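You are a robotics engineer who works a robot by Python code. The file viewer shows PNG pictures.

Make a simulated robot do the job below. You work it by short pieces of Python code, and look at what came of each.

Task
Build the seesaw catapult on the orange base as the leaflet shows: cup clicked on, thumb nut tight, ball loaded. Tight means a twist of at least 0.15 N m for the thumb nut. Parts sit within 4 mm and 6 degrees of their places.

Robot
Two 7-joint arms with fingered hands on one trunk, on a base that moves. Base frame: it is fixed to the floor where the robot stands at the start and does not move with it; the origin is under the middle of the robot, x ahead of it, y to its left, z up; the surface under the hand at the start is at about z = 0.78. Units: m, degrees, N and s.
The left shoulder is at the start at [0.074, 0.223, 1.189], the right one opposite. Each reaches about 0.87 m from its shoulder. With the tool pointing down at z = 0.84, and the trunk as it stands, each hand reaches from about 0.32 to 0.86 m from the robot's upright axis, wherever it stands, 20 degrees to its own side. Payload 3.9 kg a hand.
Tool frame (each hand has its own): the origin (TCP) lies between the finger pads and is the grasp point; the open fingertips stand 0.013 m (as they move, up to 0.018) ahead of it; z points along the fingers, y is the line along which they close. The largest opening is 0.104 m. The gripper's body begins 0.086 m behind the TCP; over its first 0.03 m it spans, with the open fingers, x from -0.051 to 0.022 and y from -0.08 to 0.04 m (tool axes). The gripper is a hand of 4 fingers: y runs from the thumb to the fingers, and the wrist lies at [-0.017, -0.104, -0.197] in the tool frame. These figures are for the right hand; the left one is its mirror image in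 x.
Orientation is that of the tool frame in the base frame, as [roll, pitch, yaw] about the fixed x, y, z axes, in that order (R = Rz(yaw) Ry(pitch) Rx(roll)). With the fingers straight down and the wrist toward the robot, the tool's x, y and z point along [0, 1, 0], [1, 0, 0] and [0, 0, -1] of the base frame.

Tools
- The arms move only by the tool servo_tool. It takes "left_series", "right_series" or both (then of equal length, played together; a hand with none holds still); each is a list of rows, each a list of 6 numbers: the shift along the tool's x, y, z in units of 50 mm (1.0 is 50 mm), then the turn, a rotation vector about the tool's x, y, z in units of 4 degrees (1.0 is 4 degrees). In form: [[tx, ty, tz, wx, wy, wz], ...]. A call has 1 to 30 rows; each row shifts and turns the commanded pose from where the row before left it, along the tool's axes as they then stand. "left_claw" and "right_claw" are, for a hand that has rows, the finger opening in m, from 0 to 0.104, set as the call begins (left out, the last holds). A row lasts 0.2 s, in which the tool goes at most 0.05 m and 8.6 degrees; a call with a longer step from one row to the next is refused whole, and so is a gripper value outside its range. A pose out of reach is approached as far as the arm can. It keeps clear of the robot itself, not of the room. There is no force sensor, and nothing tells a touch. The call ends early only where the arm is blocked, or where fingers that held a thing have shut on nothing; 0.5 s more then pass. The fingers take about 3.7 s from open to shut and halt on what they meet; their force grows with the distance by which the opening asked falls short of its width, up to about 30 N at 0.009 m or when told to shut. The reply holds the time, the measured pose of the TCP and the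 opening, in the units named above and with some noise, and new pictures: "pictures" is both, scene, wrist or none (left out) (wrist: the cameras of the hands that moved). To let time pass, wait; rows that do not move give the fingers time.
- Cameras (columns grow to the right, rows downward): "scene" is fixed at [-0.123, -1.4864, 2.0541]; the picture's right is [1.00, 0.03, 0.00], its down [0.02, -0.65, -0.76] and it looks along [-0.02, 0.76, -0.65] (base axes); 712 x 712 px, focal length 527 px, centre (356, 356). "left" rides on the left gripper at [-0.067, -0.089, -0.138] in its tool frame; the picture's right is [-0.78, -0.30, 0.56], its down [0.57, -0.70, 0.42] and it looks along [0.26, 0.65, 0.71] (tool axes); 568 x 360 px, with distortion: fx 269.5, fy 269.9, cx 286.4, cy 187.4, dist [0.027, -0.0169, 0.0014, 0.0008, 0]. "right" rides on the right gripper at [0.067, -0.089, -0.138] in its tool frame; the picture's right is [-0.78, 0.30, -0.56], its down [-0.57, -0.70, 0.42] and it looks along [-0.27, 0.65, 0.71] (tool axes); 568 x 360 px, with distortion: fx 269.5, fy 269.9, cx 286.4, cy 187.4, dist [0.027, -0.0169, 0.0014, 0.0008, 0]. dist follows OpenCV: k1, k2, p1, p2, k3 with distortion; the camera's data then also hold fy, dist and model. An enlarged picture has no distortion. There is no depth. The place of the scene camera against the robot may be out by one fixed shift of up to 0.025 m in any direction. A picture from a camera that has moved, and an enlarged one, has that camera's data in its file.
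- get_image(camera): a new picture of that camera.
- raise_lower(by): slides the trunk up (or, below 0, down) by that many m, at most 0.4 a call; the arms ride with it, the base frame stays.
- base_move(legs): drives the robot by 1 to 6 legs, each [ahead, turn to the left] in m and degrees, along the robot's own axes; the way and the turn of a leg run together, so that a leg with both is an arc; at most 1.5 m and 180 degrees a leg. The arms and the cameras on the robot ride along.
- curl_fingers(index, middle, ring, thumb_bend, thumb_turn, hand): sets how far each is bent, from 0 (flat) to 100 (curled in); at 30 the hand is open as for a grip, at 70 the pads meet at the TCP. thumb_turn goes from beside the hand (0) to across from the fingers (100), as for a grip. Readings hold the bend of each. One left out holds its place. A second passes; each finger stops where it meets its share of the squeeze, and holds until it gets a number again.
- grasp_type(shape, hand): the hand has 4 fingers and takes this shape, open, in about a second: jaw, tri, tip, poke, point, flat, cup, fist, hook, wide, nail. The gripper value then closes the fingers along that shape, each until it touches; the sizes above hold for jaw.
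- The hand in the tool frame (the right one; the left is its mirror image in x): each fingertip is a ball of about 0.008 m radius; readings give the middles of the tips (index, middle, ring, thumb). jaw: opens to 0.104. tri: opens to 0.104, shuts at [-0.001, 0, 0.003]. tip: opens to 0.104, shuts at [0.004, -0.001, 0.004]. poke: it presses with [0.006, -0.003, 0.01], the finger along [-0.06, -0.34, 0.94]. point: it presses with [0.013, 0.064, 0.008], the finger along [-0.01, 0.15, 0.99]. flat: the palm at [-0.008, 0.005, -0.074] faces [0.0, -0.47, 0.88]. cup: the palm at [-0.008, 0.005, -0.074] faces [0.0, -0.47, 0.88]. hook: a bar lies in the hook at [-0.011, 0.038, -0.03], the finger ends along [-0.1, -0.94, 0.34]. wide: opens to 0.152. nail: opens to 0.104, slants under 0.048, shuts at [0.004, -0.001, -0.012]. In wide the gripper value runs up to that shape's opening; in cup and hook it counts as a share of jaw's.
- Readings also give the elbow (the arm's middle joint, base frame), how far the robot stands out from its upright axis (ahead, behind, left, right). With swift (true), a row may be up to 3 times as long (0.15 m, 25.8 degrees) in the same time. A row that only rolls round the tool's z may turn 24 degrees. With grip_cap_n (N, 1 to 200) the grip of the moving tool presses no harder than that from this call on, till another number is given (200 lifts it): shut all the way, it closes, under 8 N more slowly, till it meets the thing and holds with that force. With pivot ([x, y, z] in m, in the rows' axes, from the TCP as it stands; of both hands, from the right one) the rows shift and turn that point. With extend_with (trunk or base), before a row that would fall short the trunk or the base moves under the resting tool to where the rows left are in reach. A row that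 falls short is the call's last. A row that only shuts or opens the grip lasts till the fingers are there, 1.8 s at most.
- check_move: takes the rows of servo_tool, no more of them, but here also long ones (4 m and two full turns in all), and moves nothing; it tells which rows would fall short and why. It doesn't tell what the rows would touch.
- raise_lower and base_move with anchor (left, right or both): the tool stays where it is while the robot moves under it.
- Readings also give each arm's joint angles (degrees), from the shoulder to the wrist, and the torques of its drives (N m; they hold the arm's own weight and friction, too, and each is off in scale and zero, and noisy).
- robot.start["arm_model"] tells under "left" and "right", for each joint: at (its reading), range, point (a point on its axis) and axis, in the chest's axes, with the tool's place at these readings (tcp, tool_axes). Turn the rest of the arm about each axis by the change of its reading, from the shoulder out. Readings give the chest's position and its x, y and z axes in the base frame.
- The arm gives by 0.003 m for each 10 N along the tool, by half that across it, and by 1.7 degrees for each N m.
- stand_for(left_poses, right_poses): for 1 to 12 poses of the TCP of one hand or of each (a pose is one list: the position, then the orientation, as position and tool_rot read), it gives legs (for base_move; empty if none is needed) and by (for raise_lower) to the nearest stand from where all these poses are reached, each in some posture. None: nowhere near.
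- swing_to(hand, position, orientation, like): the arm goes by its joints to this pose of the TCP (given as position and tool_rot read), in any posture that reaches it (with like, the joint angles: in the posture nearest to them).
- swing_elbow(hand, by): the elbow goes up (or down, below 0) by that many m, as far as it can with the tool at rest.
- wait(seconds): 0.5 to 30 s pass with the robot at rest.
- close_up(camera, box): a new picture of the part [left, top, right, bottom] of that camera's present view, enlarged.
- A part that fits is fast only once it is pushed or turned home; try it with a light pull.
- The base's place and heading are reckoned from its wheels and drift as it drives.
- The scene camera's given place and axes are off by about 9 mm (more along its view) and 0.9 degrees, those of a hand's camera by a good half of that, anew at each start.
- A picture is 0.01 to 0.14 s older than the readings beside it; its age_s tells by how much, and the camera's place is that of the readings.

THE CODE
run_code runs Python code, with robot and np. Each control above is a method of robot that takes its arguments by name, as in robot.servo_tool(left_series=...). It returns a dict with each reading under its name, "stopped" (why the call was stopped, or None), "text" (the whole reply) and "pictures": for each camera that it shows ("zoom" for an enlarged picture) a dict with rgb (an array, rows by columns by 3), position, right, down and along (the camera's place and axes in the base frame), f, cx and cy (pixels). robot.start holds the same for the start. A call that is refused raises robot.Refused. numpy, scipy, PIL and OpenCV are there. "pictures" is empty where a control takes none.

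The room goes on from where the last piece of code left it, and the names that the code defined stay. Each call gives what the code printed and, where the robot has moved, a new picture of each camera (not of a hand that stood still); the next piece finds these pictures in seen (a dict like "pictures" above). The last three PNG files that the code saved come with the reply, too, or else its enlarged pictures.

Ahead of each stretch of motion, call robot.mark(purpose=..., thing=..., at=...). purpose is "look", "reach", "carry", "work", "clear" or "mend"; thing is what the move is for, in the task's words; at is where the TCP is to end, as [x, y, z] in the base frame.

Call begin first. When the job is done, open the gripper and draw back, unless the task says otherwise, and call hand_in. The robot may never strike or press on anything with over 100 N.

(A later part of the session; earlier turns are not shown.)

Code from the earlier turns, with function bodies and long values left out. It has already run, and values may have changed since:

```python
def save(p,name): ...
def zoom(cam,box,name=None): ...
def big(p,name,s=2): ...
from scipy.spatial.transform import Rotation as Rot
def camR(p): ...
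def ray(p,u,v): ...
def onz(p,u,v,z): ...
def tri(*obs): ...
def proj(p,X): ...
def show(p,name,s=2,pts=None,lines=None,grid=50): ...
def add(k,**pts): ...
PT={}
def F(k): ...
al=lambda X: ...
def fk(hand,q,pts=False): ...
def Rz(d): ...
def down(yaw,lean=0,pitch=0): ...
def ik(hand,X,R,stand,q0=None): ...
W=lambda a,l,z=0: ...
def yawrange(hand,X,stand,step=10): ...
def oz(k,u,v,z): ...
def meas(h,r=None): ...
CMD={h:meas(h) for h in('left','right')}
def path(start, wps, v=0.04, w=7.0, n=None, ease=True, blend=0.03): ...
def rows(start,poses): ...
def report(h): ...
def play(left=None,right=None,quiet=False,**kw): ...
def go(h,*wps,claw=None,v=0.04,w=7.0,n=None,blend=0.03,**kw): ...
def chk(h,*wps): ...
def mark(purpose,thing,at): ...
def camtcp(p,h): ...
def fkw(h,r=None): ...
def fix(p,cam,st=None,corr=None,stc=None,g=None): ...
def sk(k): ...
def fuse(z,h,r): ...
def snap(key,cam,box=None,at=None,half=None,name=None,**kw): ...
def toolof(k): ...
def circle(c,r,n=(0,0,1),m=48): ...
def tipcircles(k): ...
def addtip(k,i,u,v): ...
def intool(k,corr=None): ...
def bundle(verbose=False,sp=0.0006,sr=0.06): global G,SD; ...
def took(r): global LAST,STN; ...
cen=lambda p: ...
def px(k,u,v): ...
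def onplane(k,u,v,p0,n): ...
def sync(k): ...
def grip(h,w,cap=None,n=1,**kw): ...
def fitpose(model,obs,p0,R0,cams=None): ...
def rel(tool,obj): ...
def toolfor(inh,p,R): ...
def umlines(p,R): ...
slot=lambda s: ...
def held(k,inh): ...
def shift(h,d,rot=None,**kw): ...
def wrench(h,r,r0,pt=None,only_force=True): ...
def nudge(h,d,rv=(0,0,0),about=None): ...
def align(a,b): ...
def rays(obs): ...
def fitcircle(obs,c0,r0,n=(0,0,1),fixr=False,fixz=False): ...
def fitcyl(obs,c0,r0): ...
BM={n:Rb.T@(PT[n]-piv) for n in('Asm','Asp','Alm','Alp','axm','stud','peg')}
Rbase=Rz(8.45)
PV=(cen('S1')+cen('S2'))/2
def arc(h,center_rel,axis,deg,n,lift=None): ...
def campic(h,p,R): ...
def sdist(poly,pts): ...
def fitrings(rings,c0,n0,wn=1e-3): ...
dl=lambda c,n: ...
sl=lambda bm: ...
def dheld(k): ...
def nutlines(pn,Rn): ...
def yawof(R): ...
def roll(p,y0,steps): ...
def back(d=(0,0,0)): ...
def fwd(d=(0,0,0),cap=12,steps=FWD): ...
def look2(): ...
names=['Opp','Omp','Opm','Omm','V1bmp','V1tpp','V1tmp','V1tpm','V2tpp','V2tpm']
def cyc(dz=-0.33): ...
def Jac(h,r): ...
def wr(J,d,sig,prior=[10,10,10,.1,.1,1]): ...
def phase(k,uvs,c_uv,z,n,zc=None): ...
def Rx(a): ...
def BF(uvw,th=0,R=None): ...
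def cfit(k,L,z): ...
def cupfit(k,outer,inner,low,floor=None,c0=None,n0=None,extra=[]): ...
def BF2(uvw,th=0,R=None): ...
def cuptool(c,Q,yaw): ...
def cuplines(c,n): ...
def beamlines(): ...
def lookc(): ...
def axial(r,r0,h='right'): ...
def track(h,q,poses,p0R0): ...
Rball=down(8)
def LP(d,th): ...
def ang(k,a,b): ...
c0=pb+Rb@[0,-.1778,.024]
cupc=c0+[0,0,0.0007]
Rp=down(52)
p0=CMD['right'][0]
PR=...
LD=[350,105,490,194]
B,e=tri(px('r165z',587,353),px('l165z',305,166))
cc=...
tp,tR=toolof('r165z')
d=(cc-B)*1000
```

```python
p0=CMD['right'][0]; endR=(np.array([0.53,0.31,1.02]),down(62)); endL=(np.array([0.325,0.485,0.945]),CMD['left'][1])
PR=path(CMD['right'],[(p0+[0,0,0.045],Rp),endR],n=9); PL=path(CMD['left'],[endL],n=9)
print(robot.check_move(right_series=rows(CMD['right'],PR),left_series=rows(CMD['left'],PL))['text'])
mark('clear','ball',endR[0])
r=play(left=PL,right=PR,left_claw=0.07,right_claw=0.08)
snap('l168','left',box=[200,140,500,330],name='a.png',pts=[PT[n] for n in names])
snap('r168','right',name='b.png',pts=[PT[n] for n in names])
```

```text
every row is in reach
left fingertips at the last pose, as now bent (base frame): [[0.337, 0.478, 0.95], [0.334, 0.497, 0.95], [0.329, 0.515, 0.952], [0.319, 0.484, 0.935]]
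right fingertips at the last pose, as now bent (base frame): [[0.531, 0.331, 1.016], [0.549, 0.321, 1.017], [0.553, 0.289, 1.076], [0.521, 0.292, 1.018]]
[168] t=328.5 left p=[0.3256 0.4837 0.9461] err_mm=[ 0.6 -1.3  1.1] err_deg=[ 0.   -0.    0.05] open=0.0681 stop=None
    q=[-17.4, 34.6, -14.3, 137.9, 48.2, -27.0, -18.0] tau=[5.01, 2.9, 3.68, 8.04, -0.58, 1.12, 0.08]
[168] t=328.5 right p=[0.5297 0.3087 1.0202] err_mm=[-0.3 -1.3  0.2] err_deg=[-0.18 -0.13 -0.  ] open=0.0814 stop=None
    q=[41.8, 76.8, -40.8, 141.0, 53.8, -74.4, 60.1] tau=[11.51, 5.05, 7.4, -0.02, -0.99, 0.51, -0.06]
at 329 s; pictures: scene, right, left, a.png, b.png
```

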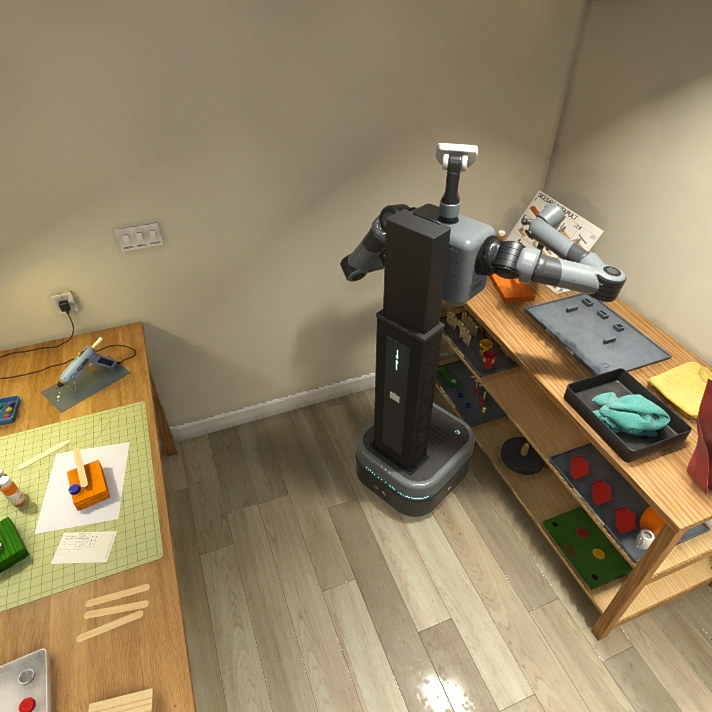

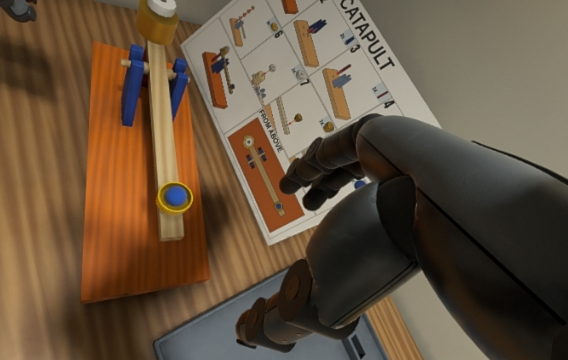

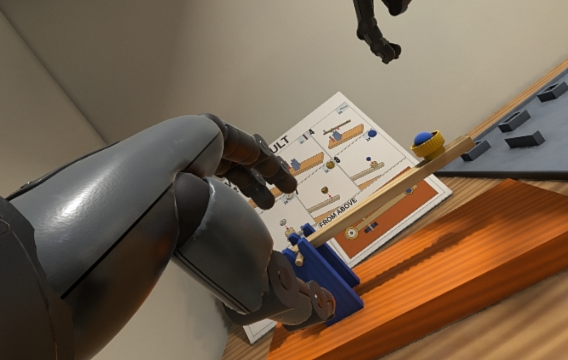

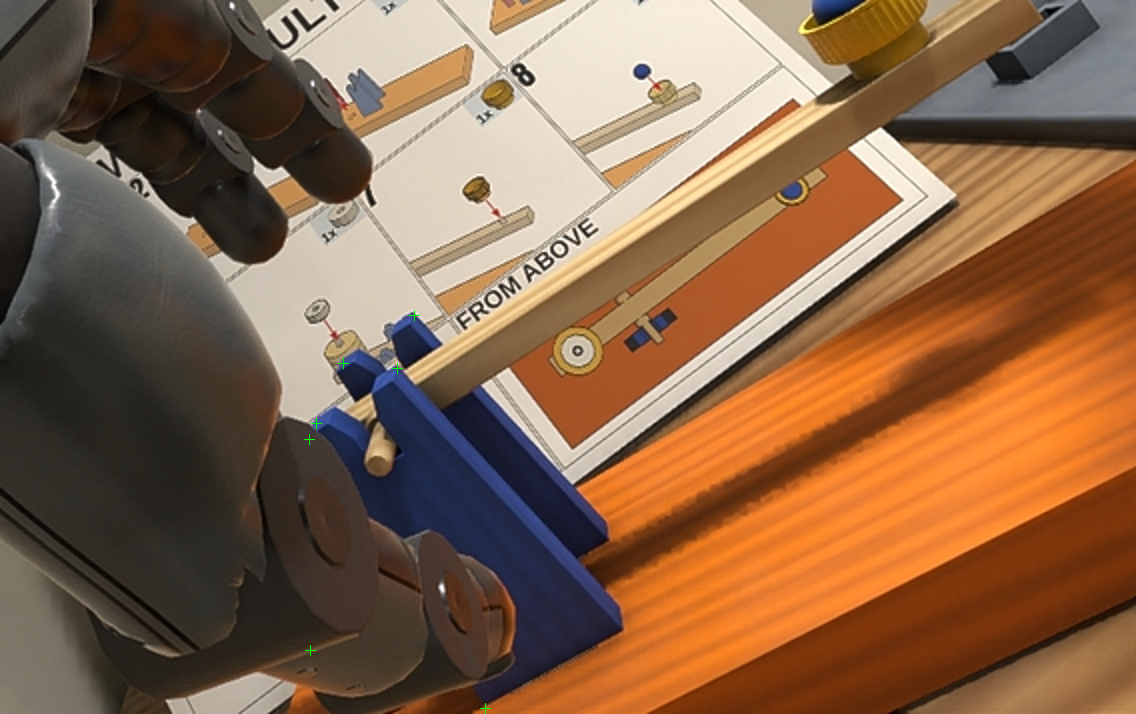

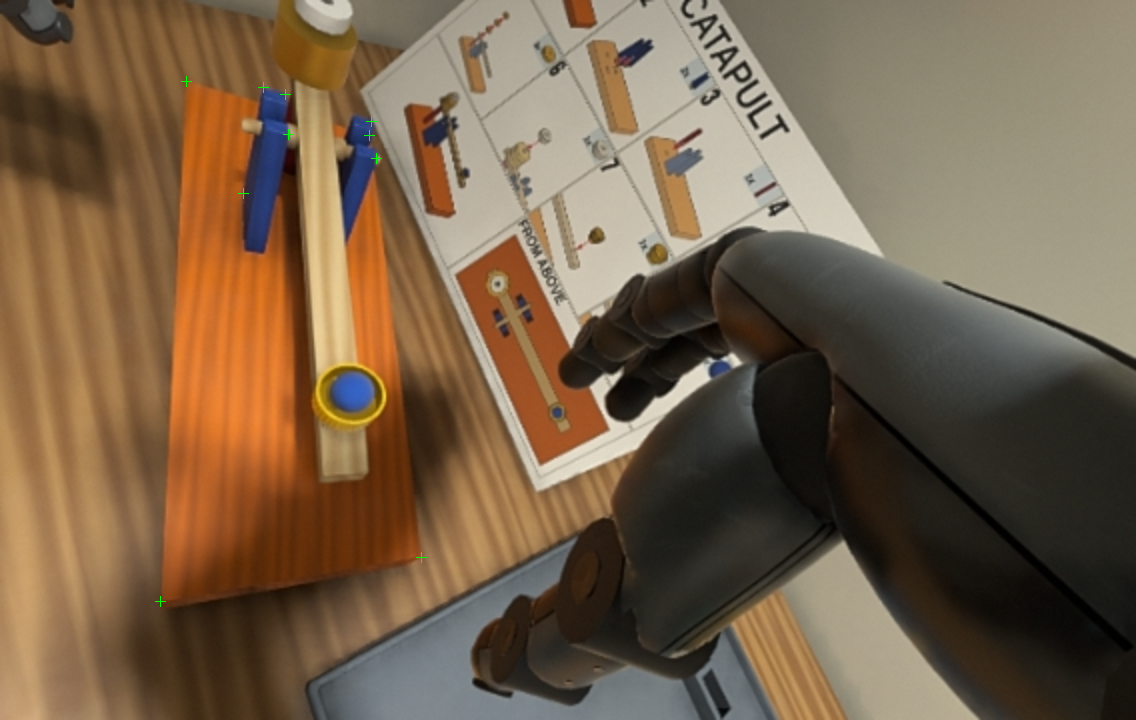

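```python
snap('r168a','right',box=[60,0,270,133],name='a.png',pts=[PT[n] for n in names])
snap('r168b','right',box=[105,160,245,249],name='b.png')
snap('l168b','left',box=[385,110,495,180],name='c.png')
```

```text
at 329 s; pictures: a.png, b.png, c.png
```

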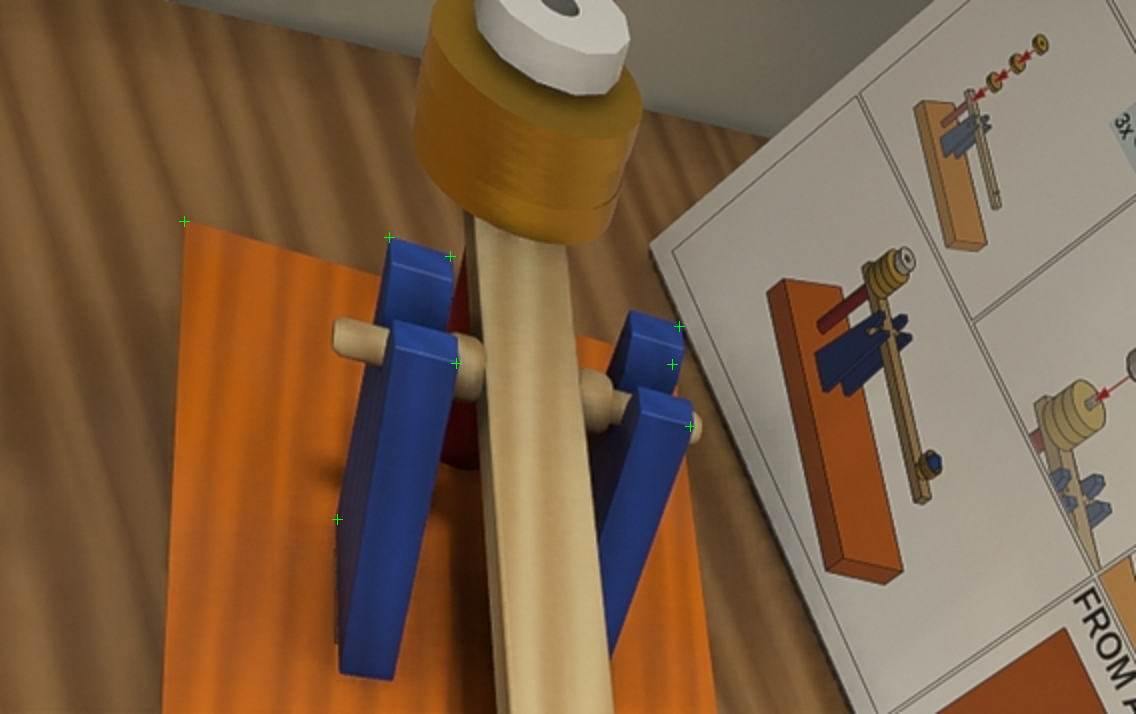

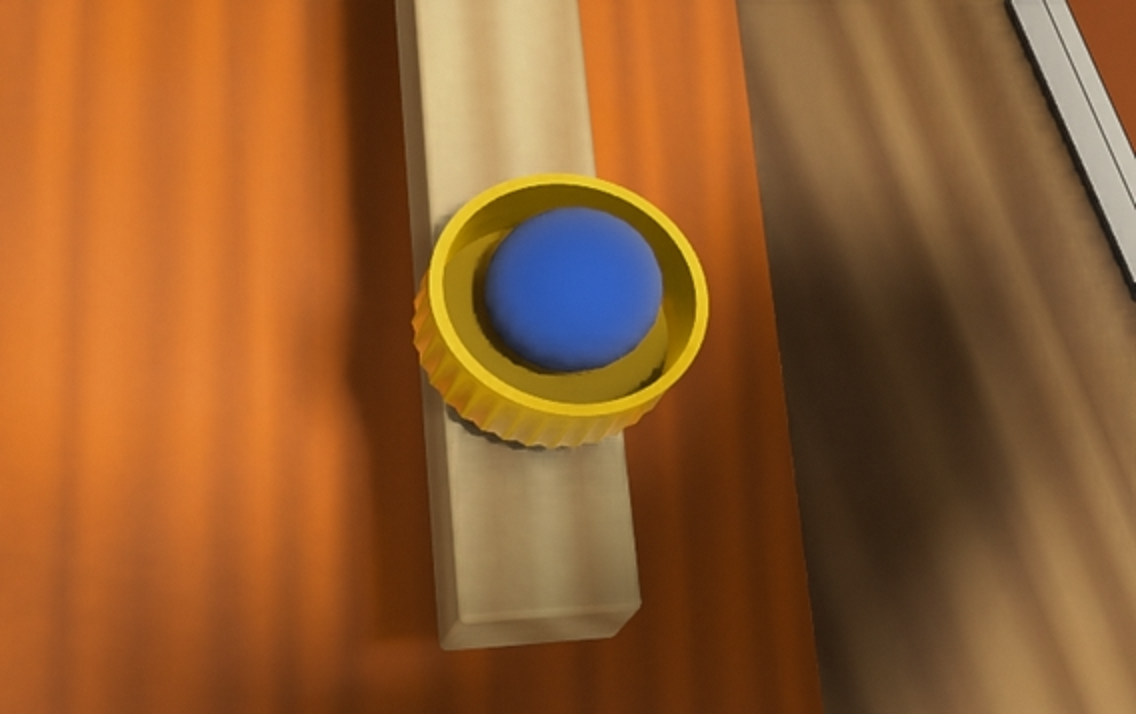

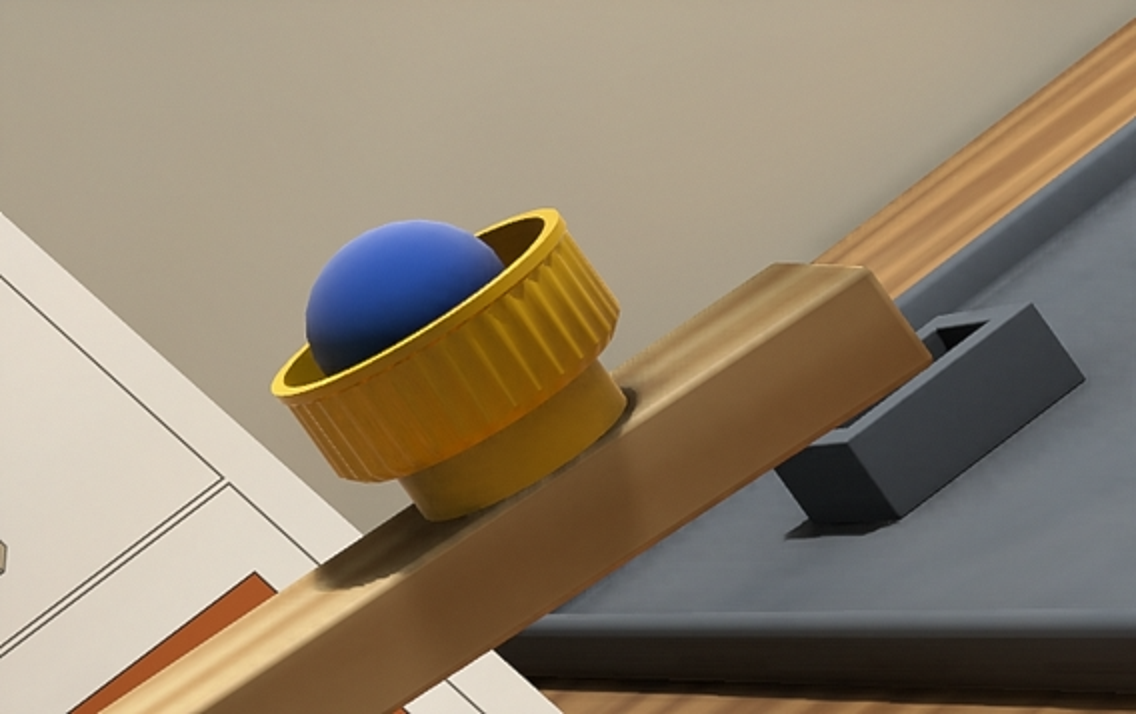

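```python
add('r168a',Omp=(186,221)); add('r168',Omm=(161,602),Opm=(421,558)); bundle()
pb,Rb=fitpose(BM,{'r168b':dict(Alm=(459,624),Alp=(642,604),Almb=(440,650)),'r168a':dict(axm=(337,336)),'l168b':dict(Alm=(867,266),Alp=(775,262),Almb=(934,359)),'l168':dict(axm=(377,464))},PV,Rbase)
print('arm',Rbase.T@(pb-PV)*1000, Rot.from_matrix(Rbase.T@Rb).as_euler('xyz',degrees=True))
B,e=tri(px('r168b',574,289),px('l168b',411,322)); C,e2=tri(px('r168b',569,291),px('l168b',416,301)); print('ball-cup',Rbase.T@(B-C)*1000,e,e2,'cup',Rbase.T@(C-PV)*1000)
for n,uv in dict(V1tmp=(392,237),V1tpp=(452,255),V1tpm=(457,363),V2tpp=(683,326),V2tpm=(693,425)).items(): print(n,Rbase.T@(oz('r168a',*uv,PT[n][2])-PT[n])*1000)
for uv in ((318,625),(425,556),(395,712),(545,712)):
    o,dd=ray(*px('l162b',*uv)); t=((PV-o)@Rbase[:,0])/(dd@Rbase[:,0]); print('post edge',Rbase.T@(o+dd*t-PV)*1000)
snap('r168c','right',box=[105,160,245,249],name='a.png')
snap('s168','scene',box=[420,170,712,462],name='b.png')
```

```text
left mm [-5.5  0.7 -0.2] deg [-0.51  0.25  0.41] sd [0.4 0.4 0.4] [0.05 0.05 0.04]
right mm [ 3.8 -0.   6.2] deg [ 0.36 -0.37  0.79] sd [0.3 0.3 0.4] [0.04 0.04 0.03]
scene mm [-2.6 11.4  1. ] deg [-0.12 -0.01  0.48] sd [2.3 2.1 1.5] [0.04 0.05 0.05]
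G [-2.2612  0.0432] -0.344081771407295 cost 217.3 686
l1a rms 1.9 max 4.4 peg
r17b rms 1.9 max 3.8 H1bmm
r28 rms 2.6 max 4.3 H3bmm
s2 rms 1.4 max 4.2 Asp
('right', 150) [ 0.2  -0.02 -0.23] [0.   0.01 0.02]
('right', 162) [ 0.2  -0.22 -0.35] [0.02 0.02 0.1 ]
('right', 168) [-0.08 -0.13  0.14] [ 0.01 -0.01 -0.02]
fit [0.4575 0.5567 0.8948] rpy [-0.24 -0.83  8.62] res [ 5.6 -5.3 -3.6 -1.4  1.  -0.6  1.3 -2.8  1.4 -1.5  0.2 -2.3  4.9  2.   0.2  3.3]
arm [-0.6946  0.8088  2.0622] [-0.2407 -0.8319  0.1704]
ball-cup [ 1.0985  1.1769 -1.7655] [0.1, 0.1] [0.0, 0.0] cup [  -0.8416 -177.6366   27.6563]
V1tmp [0.3559 0.3628 0.    ]
V1tpp [0.1991 0.5533 0.    ]
V1tpm [0.0553 0.1035 0.    ]
V2tpp [0.5912 0.5292 0.    ]
V2tpm [0.3597 0.6572 0.    ]
post edge [ 0.     75.3285 -9.716 ]
post edge [-0.     50.3245 -9.2562]
post edge [ -0.      74.5991 -28.7449]
post edge [ -0.      51.5988 -41.1218]
at 329 s; pictures: a.png, b.png
```

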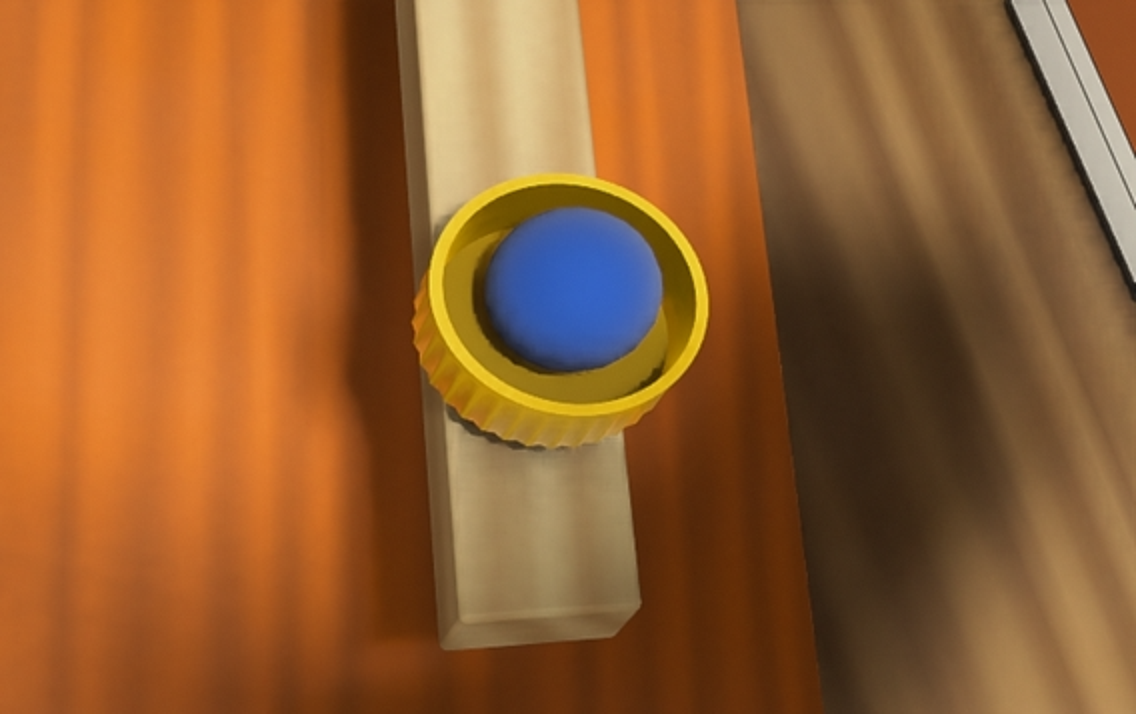

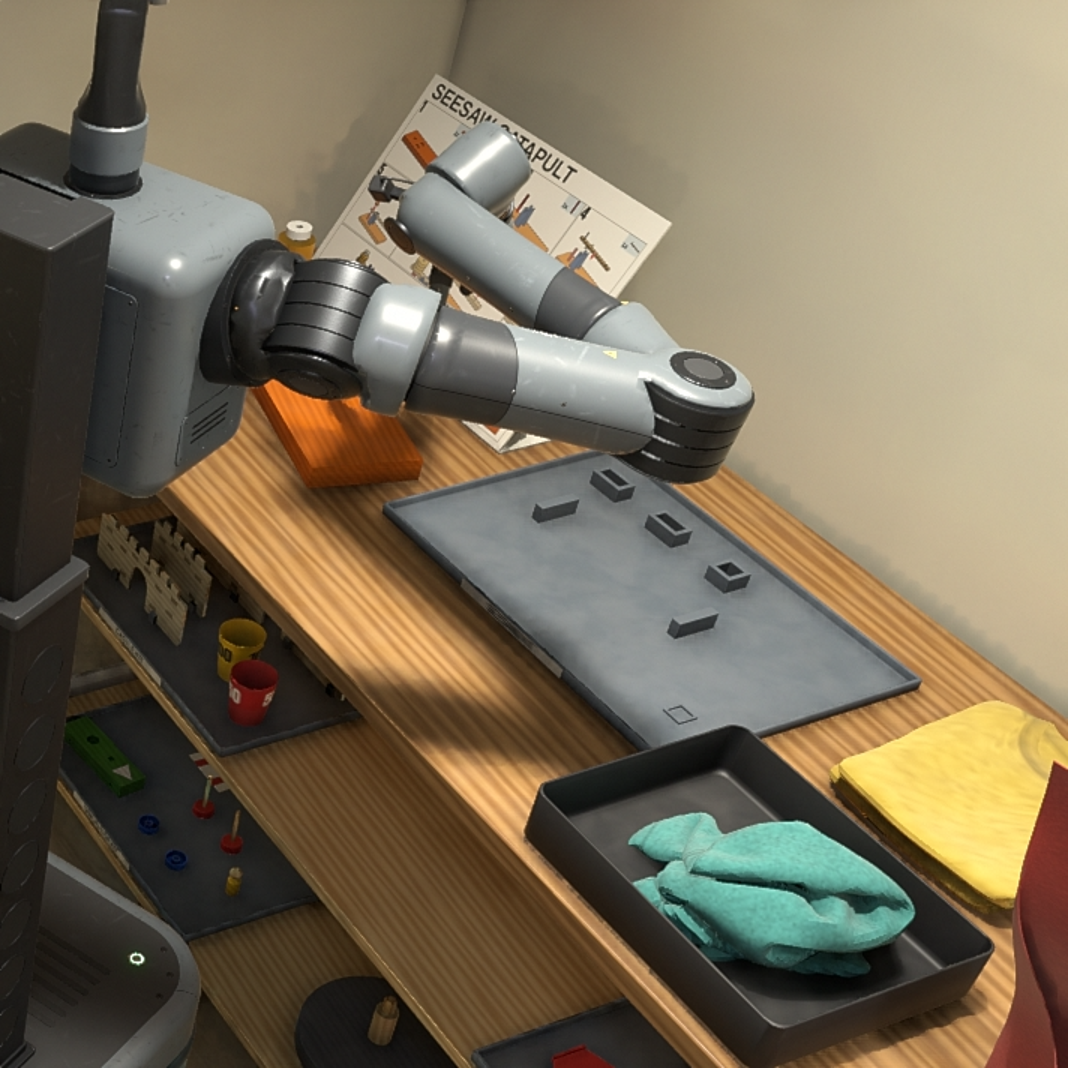

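Request:
hand_in()

```text
Handed in.
```

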